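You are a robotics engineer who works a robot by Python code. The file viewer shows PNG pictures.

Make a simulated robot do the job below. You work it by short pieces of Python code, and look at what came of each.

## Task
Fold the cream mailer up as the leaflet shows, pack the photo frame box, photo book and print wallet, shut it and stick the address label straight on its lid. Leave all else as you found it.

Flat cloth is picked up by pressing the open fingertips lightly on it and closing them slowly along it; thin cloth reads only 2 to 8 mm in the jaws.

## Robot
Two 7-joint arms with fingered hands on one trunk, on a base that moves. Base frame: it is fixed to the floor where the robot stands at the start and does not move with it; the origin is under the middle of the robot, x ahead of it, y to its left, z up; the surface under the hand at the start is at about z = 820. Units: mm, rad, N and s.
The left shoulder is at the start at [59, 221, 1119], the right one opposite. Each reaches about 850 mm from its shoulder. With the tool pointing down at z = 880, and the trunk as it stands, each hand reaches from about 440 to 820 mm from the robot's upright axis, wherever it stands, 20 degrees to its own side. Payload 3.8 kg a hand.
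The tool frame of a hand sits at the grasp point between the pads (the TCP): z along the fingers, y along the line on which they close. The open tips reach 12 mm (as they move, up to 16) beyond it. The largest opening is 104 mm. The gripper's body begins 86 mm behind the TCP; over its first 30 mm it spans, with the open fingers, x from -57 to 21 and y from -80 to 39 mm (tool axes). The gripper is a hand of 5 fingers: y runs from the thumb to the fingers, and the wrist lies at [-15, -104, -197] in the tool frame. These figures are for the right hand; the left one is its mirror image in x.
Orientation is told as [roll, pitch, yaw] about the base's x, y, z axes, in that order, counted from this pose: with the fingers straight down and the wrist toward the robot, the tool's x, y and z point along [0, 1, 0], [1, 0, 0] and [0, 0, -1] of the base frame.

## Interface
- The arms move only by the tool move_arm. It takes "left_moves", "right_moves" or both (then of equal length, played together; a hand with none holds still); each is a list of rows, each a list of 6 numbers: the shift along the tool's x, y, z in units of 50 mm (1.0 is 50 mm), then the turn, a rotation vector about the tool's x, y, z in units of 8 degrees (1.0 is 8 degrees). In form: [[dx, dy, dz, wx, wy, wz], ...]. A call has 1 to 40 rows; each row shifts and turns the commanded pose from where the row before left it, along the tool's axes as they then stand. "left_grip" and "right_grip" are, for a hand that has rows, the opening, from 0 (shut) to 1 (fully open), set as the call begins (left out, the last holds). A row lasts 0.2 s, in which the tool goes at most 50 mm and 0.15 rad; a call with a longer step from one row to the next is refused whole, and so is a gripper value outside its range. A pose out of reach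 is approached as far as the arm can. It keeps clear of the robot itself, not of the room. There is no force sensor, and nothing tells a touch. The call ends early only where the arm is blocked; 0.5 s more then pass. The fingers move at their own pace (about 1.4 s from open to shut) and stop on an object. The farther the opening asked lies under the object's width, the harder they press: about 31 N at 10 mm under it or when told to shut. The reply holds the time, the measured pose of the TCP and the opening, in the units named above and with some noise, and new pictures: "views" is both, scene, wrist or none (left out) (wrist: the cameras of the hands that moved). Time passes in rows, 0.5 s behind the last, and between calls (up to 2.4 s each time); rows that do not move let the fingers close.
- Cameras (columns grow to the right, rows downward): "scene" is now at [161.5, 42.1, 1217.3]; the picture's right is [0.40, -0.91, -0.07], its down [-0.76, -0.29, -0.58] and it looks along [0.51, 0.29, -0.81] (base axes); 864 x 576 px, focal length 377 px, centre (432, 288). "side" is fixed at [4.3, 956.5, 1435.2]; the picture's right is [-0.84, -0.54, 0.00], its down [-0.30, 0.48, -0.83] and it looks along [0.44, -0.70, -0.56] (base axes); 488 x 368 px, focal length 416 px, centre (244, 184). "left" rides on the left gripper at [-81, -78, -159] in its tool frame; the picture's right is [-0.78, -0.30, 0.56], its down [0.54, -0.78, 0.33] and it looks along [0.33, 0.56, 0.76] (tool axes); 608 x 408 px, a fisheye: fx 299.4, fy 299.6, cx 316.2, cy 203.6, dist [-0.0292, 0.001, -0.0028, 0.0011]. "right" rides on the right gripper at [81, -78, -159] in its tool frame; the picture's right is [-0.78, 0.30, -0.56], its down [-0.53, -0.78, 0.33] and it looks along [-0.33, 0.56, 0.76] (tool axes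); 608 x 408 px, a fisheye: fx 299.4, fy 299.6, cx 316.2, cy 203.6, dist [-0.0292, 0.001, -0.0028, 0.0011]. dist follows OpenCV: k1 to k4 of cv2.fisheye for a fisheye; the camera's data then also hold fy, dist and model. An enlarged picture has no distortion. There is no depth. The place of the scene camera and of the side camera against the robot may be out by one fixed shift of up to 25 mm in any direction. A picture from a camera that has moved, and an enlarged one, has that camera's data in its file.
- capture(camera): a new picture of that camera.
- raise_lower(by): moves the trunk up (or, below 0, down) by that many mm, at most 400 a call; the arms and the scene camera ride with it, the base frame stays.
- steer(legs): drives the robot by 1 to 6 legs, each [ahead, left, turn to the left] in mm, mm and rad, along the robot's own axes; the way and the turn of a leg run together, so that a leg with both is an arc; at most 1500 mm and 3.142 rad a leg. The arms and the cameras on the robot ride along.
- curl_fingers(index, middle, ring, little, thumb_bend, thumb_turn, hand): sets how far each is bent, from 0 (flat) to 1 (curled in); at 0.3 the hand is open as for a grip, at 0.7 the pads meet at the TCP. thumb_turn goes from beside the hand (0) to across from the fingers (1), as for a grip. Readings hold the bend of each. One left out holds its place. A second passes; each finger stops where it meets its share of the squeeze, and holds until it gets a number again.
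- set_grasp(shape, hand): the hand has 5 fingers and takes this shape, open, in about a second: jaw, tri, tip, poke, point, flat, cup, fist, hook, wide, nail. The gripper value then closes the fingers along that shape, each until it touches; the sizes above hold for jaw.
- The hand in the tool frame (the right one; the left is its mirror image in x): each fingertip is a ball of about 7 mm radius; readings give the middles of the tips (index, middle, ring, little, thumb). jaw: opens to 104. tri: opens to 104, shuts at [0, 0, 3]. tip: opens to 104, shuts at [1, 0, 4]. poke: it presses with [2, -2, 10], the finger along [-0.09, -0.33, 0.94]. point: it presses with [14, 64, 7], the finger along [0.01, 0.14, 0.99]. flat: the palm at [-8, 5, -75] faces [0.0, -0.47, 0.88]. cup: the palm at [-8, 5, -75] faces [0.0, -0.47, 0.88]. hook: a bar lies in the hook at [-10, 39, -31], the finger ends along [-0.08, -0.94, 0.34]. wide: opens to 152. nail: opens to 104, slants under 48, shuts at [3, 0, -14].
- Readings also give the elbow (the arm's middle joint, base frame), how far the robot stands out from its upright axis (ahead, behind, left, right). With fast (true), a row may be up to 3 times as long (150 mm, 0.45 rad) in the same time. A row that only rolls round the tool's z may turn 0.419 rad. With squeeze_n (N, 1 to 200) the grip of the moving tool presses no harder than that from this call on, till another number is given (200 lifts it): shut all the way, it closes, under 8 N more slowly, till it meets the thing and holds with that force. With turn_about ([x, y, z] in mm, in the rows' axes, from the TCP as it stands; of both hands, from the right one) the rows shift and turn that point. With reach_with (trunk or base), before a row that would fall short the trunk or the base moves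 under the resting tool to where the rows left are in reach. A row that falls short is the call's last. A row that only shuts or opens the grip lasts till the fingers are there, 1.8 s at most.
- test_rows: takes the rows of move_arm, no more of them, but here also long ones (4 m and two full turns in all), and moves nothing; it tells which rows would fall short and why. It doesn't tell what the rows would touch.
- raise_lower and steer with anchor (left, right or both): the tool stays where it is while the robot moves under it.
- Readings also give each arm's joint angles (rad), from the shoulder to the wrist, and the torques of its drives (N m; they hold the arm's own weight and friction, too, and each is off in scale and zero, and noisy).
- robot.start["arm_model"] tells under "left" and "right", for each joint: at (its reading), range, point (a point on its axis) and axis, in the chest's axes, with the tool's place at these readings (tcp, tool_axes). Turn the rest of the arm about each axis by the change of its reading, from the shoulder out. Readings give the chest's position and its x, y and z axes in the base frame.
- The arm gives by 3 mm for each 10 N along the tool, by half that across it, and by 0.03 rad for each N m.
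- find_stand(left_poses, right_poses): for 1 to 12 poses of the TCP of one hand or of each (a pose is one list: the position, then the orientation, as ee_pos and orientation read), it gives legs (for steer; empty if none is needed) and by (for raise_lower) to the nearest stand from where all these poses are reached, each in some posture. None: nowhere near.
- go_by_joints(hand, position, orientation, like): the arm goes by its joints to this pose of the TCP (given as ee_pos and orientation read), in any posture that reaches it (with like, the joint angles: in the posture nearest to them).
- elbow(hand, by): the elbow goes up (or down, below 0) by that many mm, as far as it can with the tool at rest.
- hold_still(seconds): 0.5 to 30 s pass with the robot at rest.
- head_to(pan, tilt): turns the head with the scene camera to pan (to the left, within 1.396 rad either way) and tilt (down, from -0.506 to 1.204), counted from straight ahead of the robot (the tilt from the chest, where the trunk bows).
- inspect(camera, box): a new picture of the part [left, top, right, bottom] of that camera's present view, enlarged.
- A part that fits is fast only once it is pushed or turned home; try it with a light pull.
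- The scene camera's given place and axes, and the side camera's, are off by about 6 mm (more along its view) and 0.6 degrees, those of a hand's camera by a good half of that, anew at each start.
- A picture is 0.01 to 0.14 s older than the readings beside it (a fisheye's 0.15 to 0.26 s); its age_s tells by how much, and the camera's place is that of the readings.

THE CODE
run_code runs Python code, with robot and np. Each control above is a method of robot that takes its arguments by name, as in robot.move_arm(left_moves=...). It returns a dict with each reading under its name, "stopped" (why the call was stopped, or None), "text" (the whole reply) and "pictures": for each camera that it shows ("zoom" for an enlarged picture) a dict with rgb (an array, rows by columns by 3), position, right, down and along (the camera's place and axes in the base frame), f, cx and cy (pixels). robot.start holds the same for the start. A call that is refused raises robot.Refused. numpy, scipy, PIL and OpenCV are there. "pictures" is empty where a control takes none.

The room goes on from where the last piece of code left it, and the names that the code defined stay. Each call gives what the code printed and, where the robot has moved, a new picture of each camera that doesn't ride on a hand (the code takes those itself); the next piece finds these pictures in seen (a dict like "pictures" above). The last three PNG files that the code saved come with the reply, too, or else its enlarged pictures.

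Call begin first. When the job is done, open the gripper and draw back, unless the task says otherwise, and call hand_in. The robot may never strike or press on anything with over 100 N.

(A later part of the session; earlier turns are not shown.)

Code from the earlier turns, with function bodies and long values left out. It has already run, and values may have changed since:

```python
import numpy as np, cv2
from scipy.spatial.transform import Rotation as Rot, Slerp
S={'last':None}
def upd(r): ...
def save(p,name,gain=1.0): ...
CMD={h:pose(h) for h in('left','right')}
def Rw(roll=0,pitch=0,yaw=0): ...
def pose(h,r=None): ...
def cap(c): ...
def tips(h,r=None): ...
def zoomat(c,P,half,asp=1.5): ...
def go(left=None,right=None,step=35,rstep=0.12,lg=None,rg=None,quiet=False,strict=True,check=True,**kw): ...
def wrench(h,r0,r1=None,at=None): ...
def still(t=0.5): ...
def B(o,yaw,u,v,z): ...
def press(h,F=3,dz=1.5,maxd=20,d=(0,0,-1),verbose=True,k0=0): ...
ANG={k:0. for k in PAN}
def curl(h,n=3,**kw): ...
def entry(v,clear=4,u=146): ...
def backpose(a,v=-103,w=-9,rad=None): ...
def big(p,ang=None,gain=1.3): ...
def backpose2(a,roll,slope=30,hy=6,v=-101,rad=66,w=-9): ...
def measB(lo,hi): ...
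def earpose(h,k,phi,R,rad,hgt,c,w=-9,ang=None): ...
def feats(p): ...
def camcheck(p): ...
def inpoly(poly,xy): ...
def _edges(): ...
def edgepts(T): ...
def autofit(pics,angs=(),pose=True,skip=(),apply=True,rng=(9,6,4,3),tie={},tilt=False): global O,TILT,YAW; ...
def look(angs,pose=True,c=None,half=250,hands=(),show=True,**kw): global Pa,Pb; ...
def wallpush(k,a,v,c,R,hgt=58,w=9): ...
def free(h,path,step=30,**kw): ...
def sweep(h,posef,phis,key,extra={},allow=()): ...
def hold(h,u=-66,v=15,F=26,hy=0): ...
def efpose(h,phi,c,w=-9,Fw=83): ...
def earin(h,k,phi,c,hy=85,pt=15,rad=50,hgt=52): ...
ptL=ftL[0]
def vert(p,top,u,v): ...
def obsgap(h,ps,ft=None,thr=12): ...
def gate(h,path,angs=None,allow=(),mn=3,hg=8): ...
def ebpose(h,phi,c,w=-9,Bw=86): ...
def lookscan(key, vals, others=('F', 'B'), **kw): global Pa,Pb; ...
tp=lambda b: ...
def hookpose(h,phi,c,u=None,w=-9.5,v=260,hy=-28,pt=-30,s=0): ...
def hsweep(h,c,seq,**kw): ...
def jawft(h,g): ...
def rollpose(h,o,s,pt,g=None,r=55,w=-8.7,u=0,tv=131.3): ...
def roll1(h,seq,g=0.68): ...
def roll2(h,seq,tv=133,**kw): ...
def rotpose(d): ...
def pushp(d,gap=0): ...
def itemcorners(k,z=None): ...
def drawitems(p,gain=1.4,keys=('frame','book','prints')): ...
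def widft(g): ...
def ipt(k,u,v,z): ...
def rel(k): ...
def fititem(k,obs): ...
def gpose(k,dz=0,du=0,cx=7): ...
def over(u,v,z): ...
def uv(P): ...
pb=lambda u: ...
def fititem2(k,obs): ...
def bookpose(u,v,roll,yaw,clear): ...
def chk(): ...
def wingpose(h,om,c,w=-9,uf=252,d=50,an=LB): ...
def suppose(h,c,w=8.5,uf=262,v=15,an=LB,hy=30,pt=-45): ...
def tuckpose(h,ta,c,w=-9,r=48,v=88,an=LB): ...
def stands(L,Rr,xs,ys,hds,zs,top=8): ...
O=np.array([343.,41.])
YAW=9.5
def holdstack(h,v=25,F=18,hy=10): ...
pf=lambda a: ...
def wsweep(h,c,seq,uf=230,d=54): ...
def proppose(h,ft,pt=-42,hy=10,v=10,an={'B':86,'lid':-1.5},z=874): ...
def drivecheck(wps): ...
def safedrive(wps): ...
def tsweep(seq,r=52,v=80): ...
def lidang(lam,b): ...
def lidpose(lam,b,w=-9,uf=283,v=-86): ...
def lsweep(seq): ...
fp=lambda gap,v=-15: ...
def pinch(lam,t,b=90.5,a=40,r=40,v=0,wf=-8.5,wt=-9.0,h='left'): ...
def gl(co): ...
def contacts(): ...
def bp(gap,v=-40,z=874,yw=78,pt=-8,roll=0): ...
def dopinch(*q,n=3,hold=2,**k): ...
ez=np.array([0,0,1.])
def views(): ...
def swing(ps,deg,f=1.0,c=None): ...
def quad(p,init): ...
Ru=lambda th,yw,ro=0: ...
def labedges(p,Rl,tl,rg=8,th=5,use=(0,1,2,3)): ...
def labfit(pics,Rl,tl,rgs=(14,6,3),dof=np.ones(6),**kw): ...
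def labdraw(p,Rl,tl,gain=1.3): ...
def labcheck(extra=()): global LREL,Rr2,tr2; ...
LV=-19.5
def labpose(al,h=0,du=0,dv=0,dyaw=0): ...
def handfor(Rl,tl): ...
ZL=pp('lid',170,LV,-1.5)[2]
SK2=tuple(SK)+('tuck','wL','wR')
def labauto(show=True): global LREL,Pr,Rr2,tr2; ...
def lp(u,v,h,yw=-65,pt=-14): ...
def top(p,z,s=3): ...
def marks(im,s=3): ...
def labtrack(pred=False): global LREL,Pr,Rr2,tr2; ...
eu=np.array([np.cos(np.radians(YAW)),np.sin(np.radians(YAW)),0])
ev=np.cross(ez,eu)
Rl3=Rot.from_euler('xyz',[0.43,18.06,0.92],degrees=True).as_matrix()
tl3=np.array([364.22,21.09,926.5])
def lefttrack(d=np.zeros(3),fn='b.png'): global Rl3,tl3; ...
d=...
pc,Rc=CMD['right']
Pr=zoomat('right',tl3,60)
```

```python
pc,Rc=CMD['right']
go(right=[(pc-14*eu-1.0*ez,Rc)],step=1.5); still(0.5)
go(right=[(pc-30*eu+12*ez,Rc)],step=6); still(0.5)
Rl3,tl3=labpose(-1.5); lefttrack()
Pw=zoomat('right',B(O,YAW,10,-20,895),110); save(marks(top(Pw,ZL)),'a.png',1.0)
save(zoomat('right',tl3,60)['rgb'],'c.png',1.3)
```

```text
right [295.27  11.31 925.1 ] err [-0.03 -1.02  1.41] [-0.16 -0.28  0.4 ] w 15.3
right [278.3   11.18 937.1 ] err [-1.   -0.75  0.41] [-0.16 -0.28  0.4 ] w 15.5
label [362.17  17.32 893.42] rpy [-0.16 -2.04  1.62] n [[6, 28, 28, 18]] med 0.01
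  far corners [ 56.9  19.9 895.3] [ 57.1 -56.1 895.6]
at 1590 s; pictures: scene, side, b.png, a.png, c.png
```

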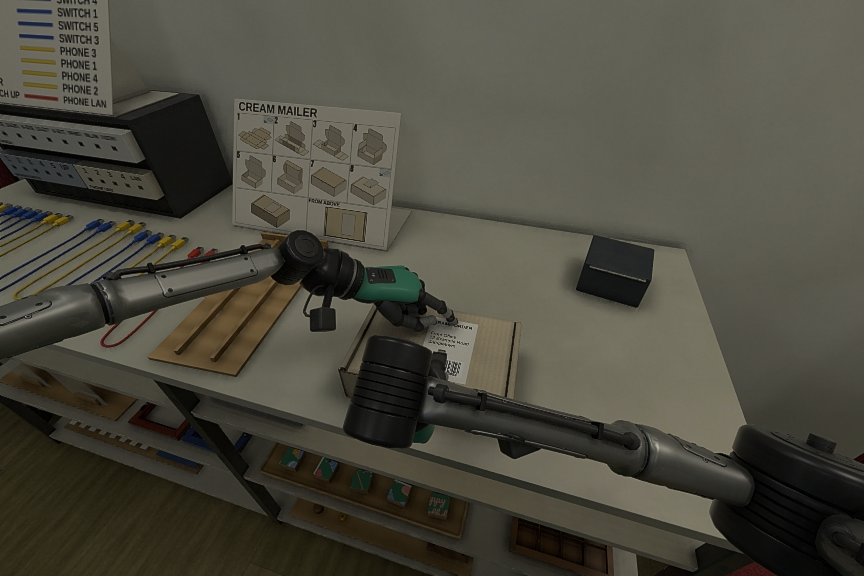

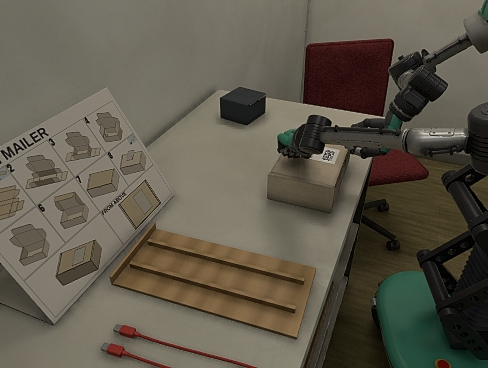

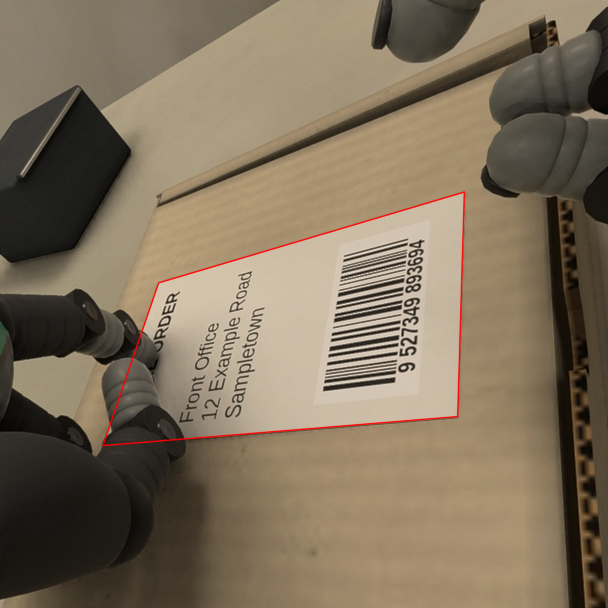

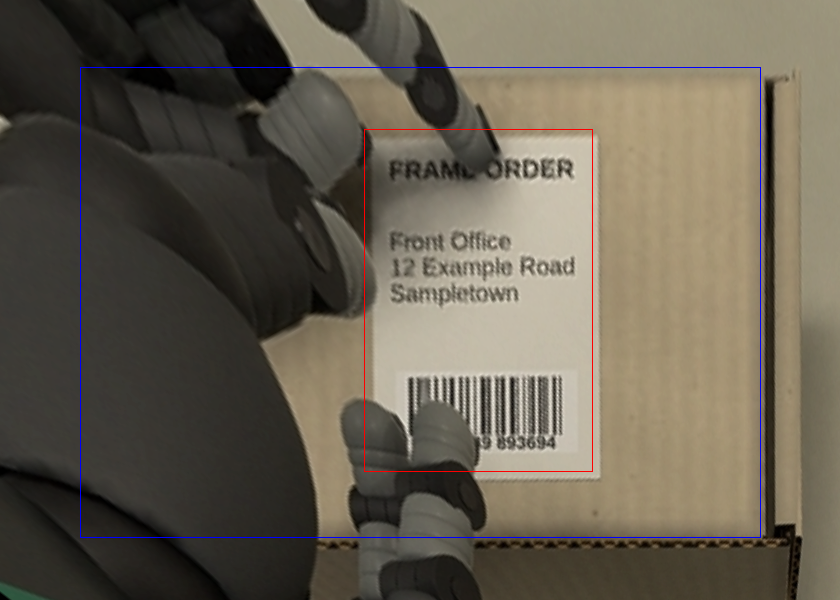

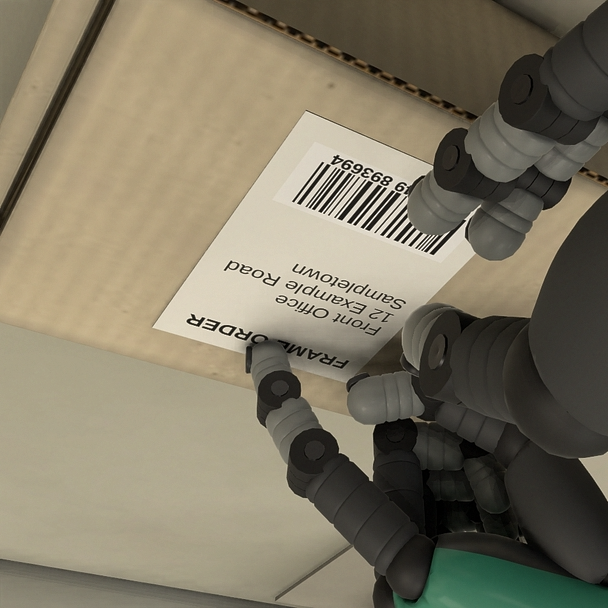

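```python
pc,Rc=CMD['right']
pathR=[(pc+np.array([0,-40,25.]),Rc),(np.array([380,-200,975.]),Ru(18,-3)),(np.array([440,-290,985.]),Ru(15,-10))]
free('right',pathR,step=25)
press('left',F=5,dz=2,maxd=14)
print(S['last']['left_bend'],uv(tips('left')[0]),uv(tips('left')[4]))
def dab(u,v,F=9,yw=-55,pt=-6):
    p_,R_=CMD['left']; cur=uv(p_+R_@ptL)
    hh=(u-57)*0.03
    go(left=[(p_+ez*(ZL+7.5+14-cur[2]),R_),lp(u,v,14,yw,pt)],step=8,quiet=True); go(left=[lp(u,v,4+hh,yw,pt)],step=5,quiet=True)
    r0=still(0.5); ok=press('left',F=F,dz=2.5,maxd=25,verbose=False); r=still(1.0)
    print((u,v),ok,'tip',uv(tips('left')[0]),'thumb z',tips('left')[4][2].round(1),'F',wrench('left',r0),'cmd z',(CMD['left'][0]+CMD['left'][1]@ptL)[2].round(1),r['left_bend'][0])
dab(0,LV)
pz=zoomat('scene',B(O,YAW,0,0,890),120); save(pz['rgb'],'a.png',1.5)
```

```text
right [ 442.01 -290.57  986.  ] err [ 2.01 -0.57  1.  ] [0.19 0.14 0.26] w 15.5
left 2 tip [410.93  17.63 901.41] F [-0.51  0.8   1.33]
left 4 tip [411.89  18.29 900.58] F [-0.33  1.23  2.77]
left 6 tip [410.96  18.56 899.86] F [-1.83  1.12  4.32]
left 8 tip [412.08  18.07 900.73] F [-1.78  0.91  5.48]
[0.28, 1.0, 1.0, 1.0, 0.98, 0.87] [ 49.9 -18.8 900.7] [ 27.   13.2 918. ]
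(0, -19.5) True tip [  0.7 -19.6 899.5] thumb z 920.8 F [ 0.22 -0.43 10.36] cmd z 890.2 0.28
at 1606 s; pictures: scene, side, a.png
```

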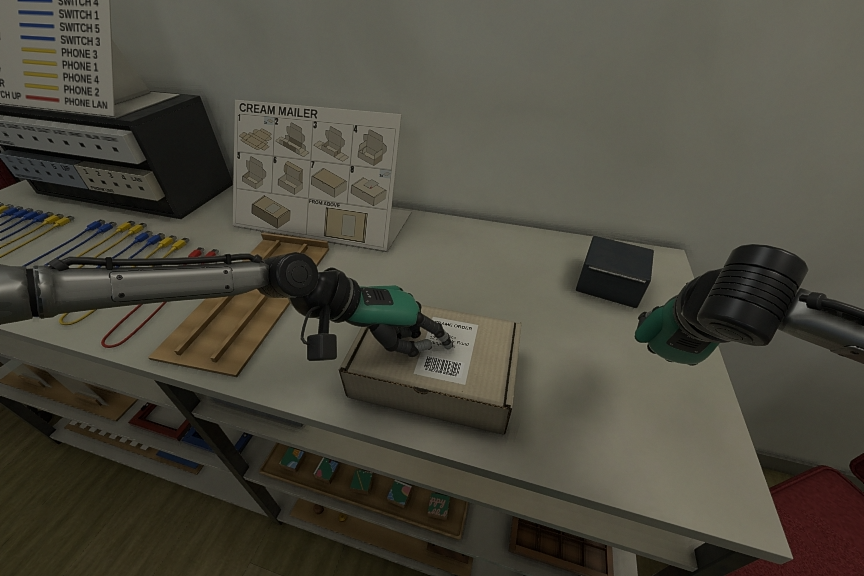

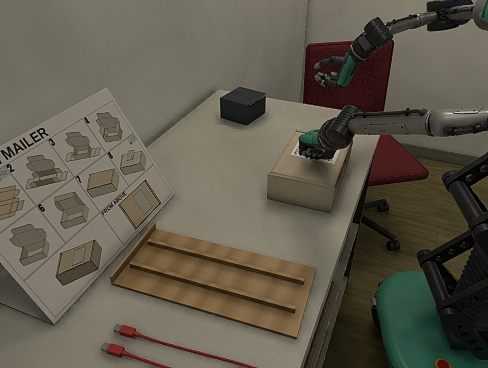

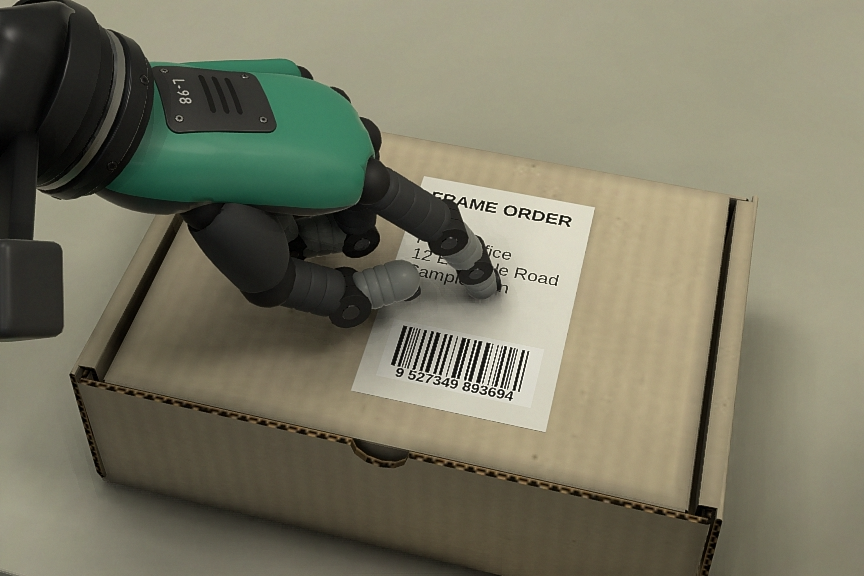

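```python
for u_,v_ in[(0,LV-27),(45,LV-27),(45,LV+27),(0,LV+27),(-45,LV+27),(-45,LV),(-45,LV-27)]:
    dab(u_,v_,F=8)
p_,R_=CMD['left']; go(left=[(p_+ez*45,R_)],step=6)
free('left',[lp(0,110,70,-45,-14)],step=20); still(1)
Rl3,tl3=labpose(-2)
pz=zoomat('scene',B(O,YAW,0,0,885),120); save(pz['rgb'],'a.png',1.5); save(marks(top(pz,ZL)),'b.png',1.2)
pz2=zoomat('scene',tl3,60); Rl3,tl3=labfit([pz2],Rl3,tl3,rgs=(14,6,3),dof=np.array([1,1,0,0,0,1.]))
look(('B','lid','F'),skip=SK2,c=B(O,YAW,0,0,880),half=150,rng=(4,3,2),show=False); print(uv(tl3))
```

```text
(0, -46.5) True tip [  0.8 -45.8 899.3] thumb z 922.1 F [0.52 0.92 8.82] cmd z 892.7 0.28
(45, -46.5) True tip [ 46.2 -44.7 901.1] thumb z 922.4 F [1.58 0.32 9.3 ] cmd z 891.6 0.28
(45, 7.5) True tip [ 44.3   7.9 901. ] thumb z 922.9 F [ 0.53  0.22 10.22] cmd z 891.6 0.28
(0, 7.5) True tip [  1.6   9.5 899.4] thumb z 922.1 F [-0.43  2.59  9.65] cmd z 892.7 0.28
(-45, 7.5) True tip [-45.4   9.1 897.4] thumb z 919.1 F [-0.55  0.6  10.78] cmd z 888.9 0.28
(-45, -19.5) True tip [-45.9 -16.8 897.5] thumb z 919.8 F [ 0.08  1.7  11.11] cmd z 888.9 0.28
(-45, -46.5) True tip [-45.9 -43.9 897.2] thumb z 919.7 F [1.93 1.9  9.93] cmd z 888.9 0.28
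left [291.8   48.43 925.1 ] err [ 0.46  2.31 -1.17] [-0.35  0.16  0.02] w 0.0
left [323.11 201.85 955.5 ] err [-0.82  4.78 -1.2 ] [-0.19  0.29 -0.  ] w 0.0
label [361.52  16.39 893.82] rpy [-0.   -2.    1.68] n [[28, 28, 28, 28]] med 0.05
O [359.79  34.41] yaw 0.3 {'B': 92.3, 'lid': 89.3, 'F': 90.0}  n 100 med 0.51
[  1.6 -18.  893.8]
at 1669 s; pictures: scene, side, a.png, b.png
```

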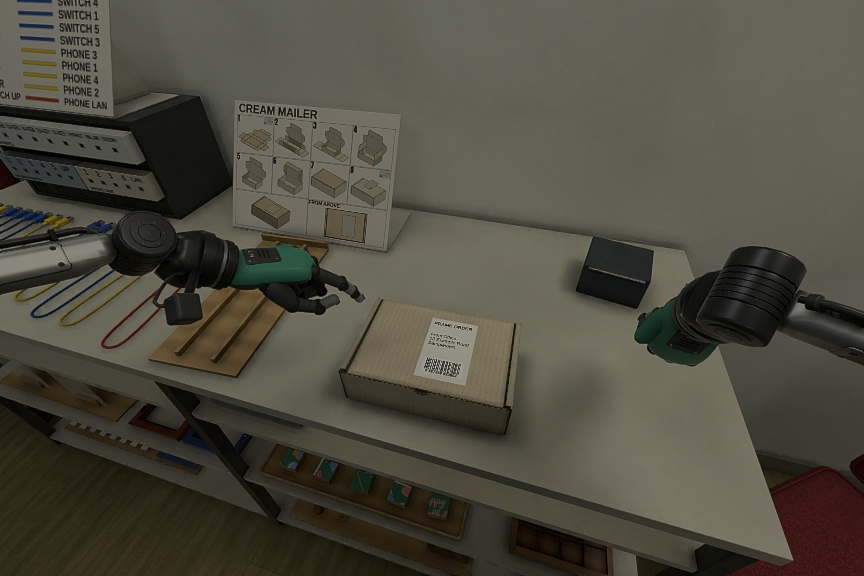

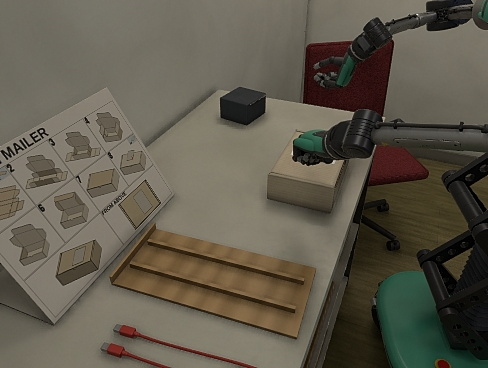

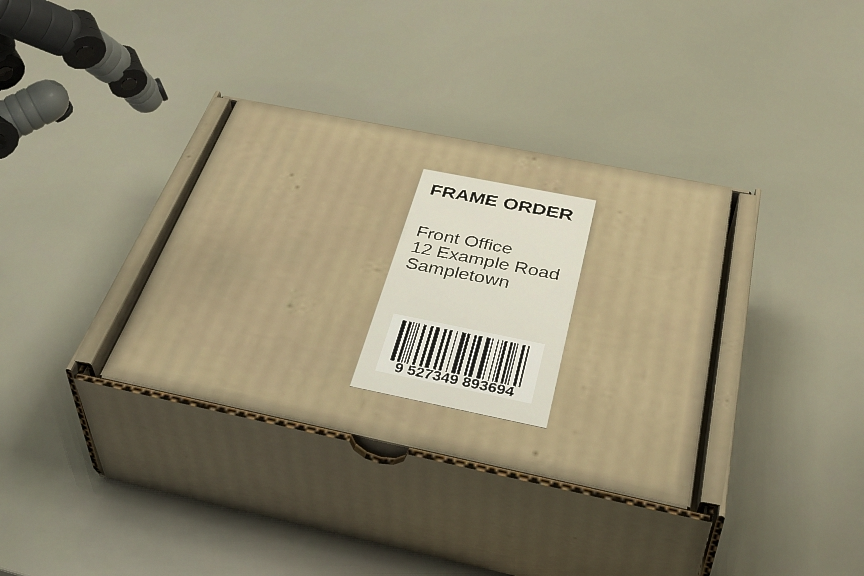

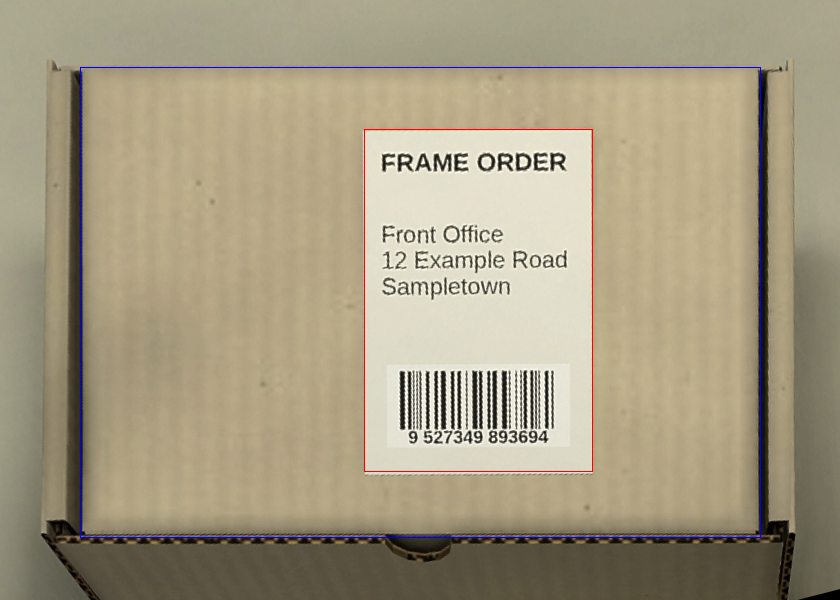

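```python
O=np.array([361.69,35.57]); YAW=1.43; ANG.update(B=92.3,lid=89.3,F=87.2)
T1=top(pz,ZL)
free('left',[lp(0,LV,45,-55,-6),lp(0,LV,14,-55,-6)],step=15); go(left=[lp(0,LV,2,-55,-6)],step=4,quiet=True)
r0=still(0.5); press('left',F=2.0,dz=1.2,maxd=10,verbose=False); print(wrench('left',r0),uv(tips('left')[0]))
p_,R_=CMD['left']; go(left=[(p_+6*ev,R_)],step=1.5,quiet=True); still(0.5); print(wrench('left',r0),uv(tips('left')[0]))
p_,R_=CMD['left']; go(left=[(p_+ez*45,R_)],step=6,quiet=True); free('left',[lp(0,110,70,-45,-14)],step=20); still(1)
pz=zoomat('scene',B(O,YAW,0,0,885),120); T2=top(pz,ZL)
def sh(y0,y1,x0,x1):
    a,b=[cv2.cvtColor(T[y0:y1,x0:x1],cv2.COLOR_RGB2GRAY).astype(np.float32) for T in(T1,T2)]
    return np.round(np.array(cv2.phaseCorrelate(a,b,cv2.createHanningWindow(a.shape[::-1],cv2.CV_32F))[0])/3,2)
print('label',sh(130,470,350,610),'right corner',sh(470,590,710,830),'left corner',sh(470,590,10,130),'notch',sh(500,590,360,480))
save(marks(T2),'a.png',1.2)
```

```text
left [334.73  76.88 906.7 ] err [-0.92  2.64 -2.63] [0.05 0.39 0.31] w 0.0
[ 0.98 -0.84  2.33] [ -0.4 -18.9 898. ]
[ 1.92 -3.64  0.81] [ -2.3 -11.4 897.5]
left [322.09 199.48 955.6 ] err [-1.84  2.42 -1.1 ] [ 0.01  0.65 -0.31] w 0.0
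label [ 0.04 -0.  ] right corner [0.03 0.03] left corner [ 0.04 -0.02] notch [0.1 0. ]
at 1682 s; pictures: scene, side, a.png
```

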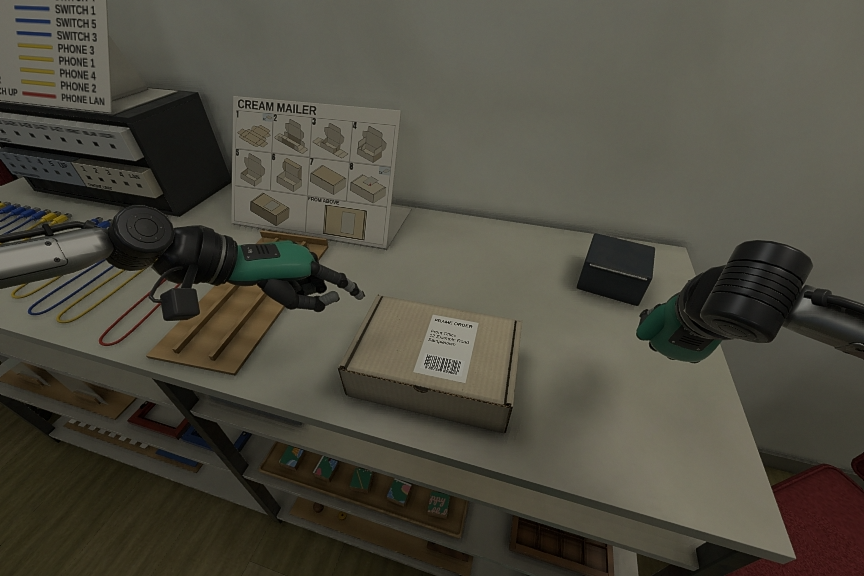

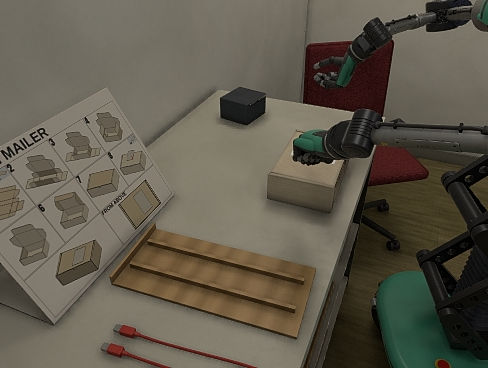

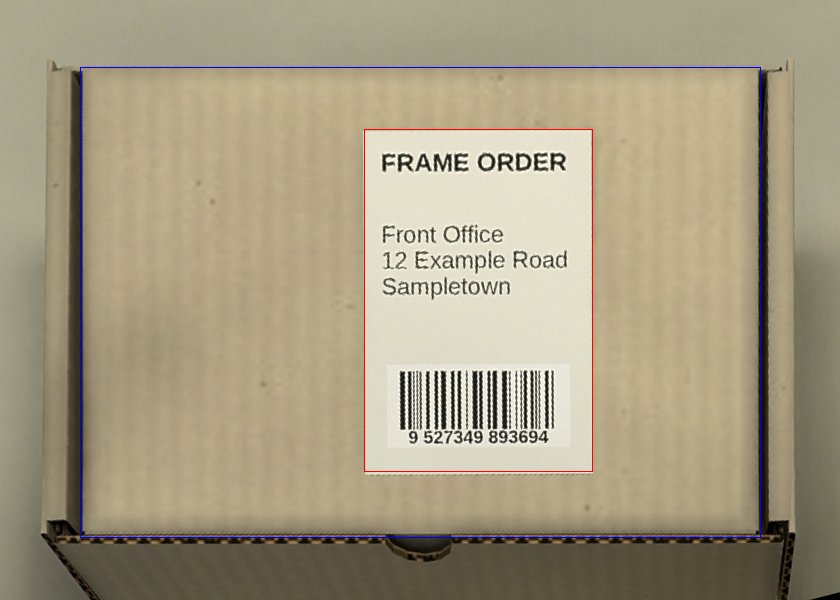

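```python
pl_,Rl_=CMD['left']; pr_,Rr_=CMD['right']
free('left',[(pl_+np.array([-10,50,60.]),Rw(0,-20,-25)),(np.array([270,330,1040.]),Rw(0,-25,0))],step=25)
free('right',[(np.array([430,-320,1040.]),Ru(25,-10))],step=25)
upd(robot.set_grasp(shape='jaw',hand='left')); upd(robot.set_grasp(shape='jaw',hand='right'))
go(left=[CMD['left']]*5,right=[CMD['right']]*5,lg=1,rg=1,squeeze_n=200)
still(10)
s0=robot.start['pictures']['side']['rgb']; s1=cap('side')['rgb']
save(cv2.resize(np.hstack([s0,s1]),None,fx=1.6,fy=1.6,interpolation=cv2.INTER_CUBIC),'a.png',1.2)
pz=zoomat('side',B(O,YAW,0,0,860),130); save(pz['rgb'],'b.png',1.3)
pz=zoomat('scene',B(O,YAW,0,0,870),135); save(pz['rgb'],'c.png',1.5)
T2=top(pz,ZL); print('label',sh(130,470,350,610),'notch',sh(500,590,360,480))
```

```text
left [ 268.98  332.18 1037.9 ] err [-1.02  2.18 -2.1 ] [-0.42  0.02  0.15] w 0.0
right [ 429.43 -318.95 1042.2 ] err [-0.57  1.05  2.2 ] [ 0.02 -0.32  0.34] w 15.8
left [ 270.48  333.24 1037.3 ] err [ 0.48  3.24 -2.7 ] [-0.21  0.13  0.08] w 97.5
right [ 429.61 -319.08 1041.9 ] err [-0.39  0.92  1.9 ] [ 0.01 -0.21  0.39] w 97.5
label [-0.03 -0.04] notch [-0.   -0.01]
at 1700 s; pictures: scene, side, a.png, b.png, c.png
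```

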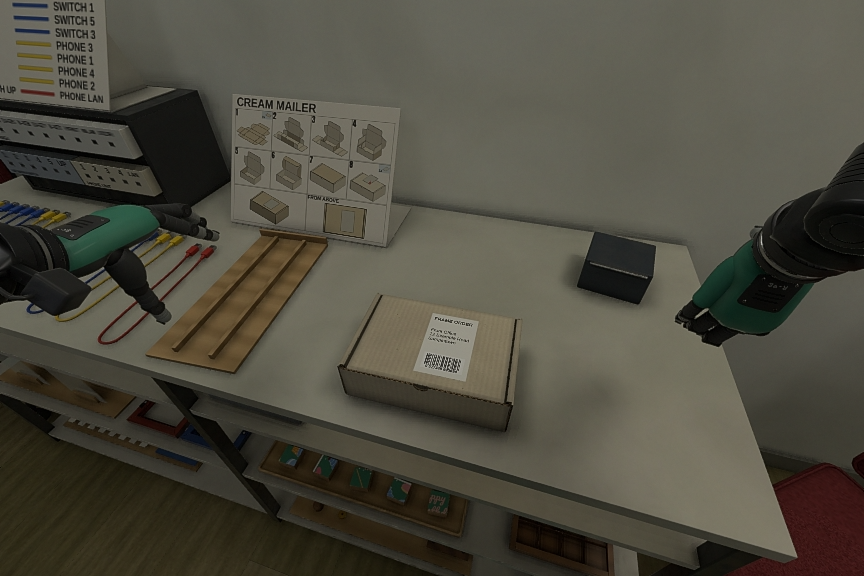

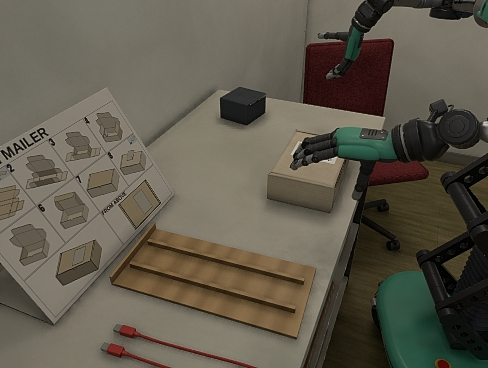

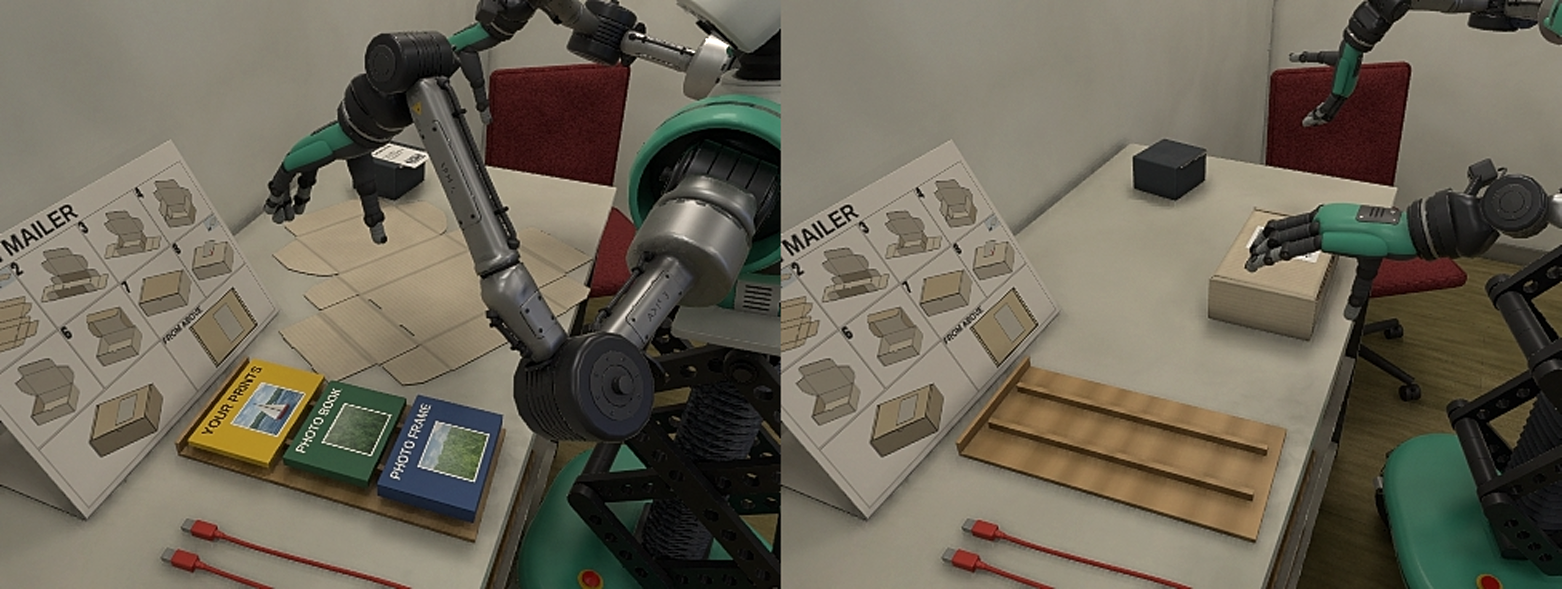

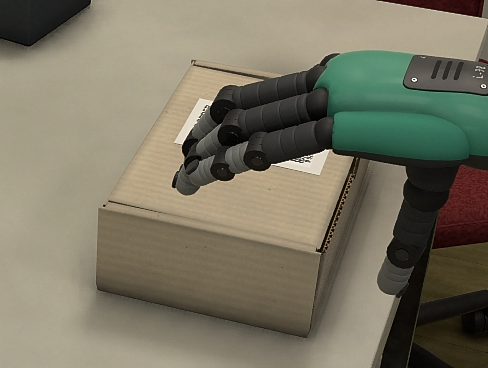

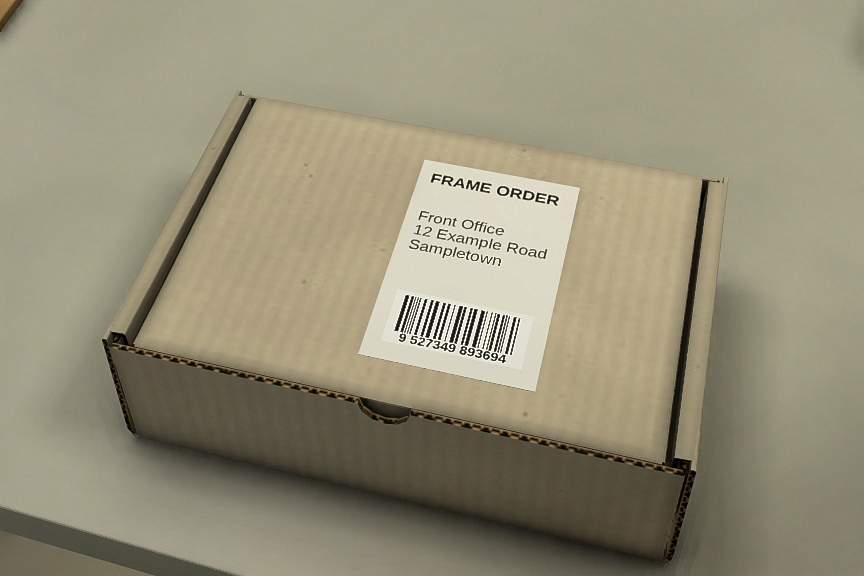

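Request:
hand_in()

```text
Handed in.
```

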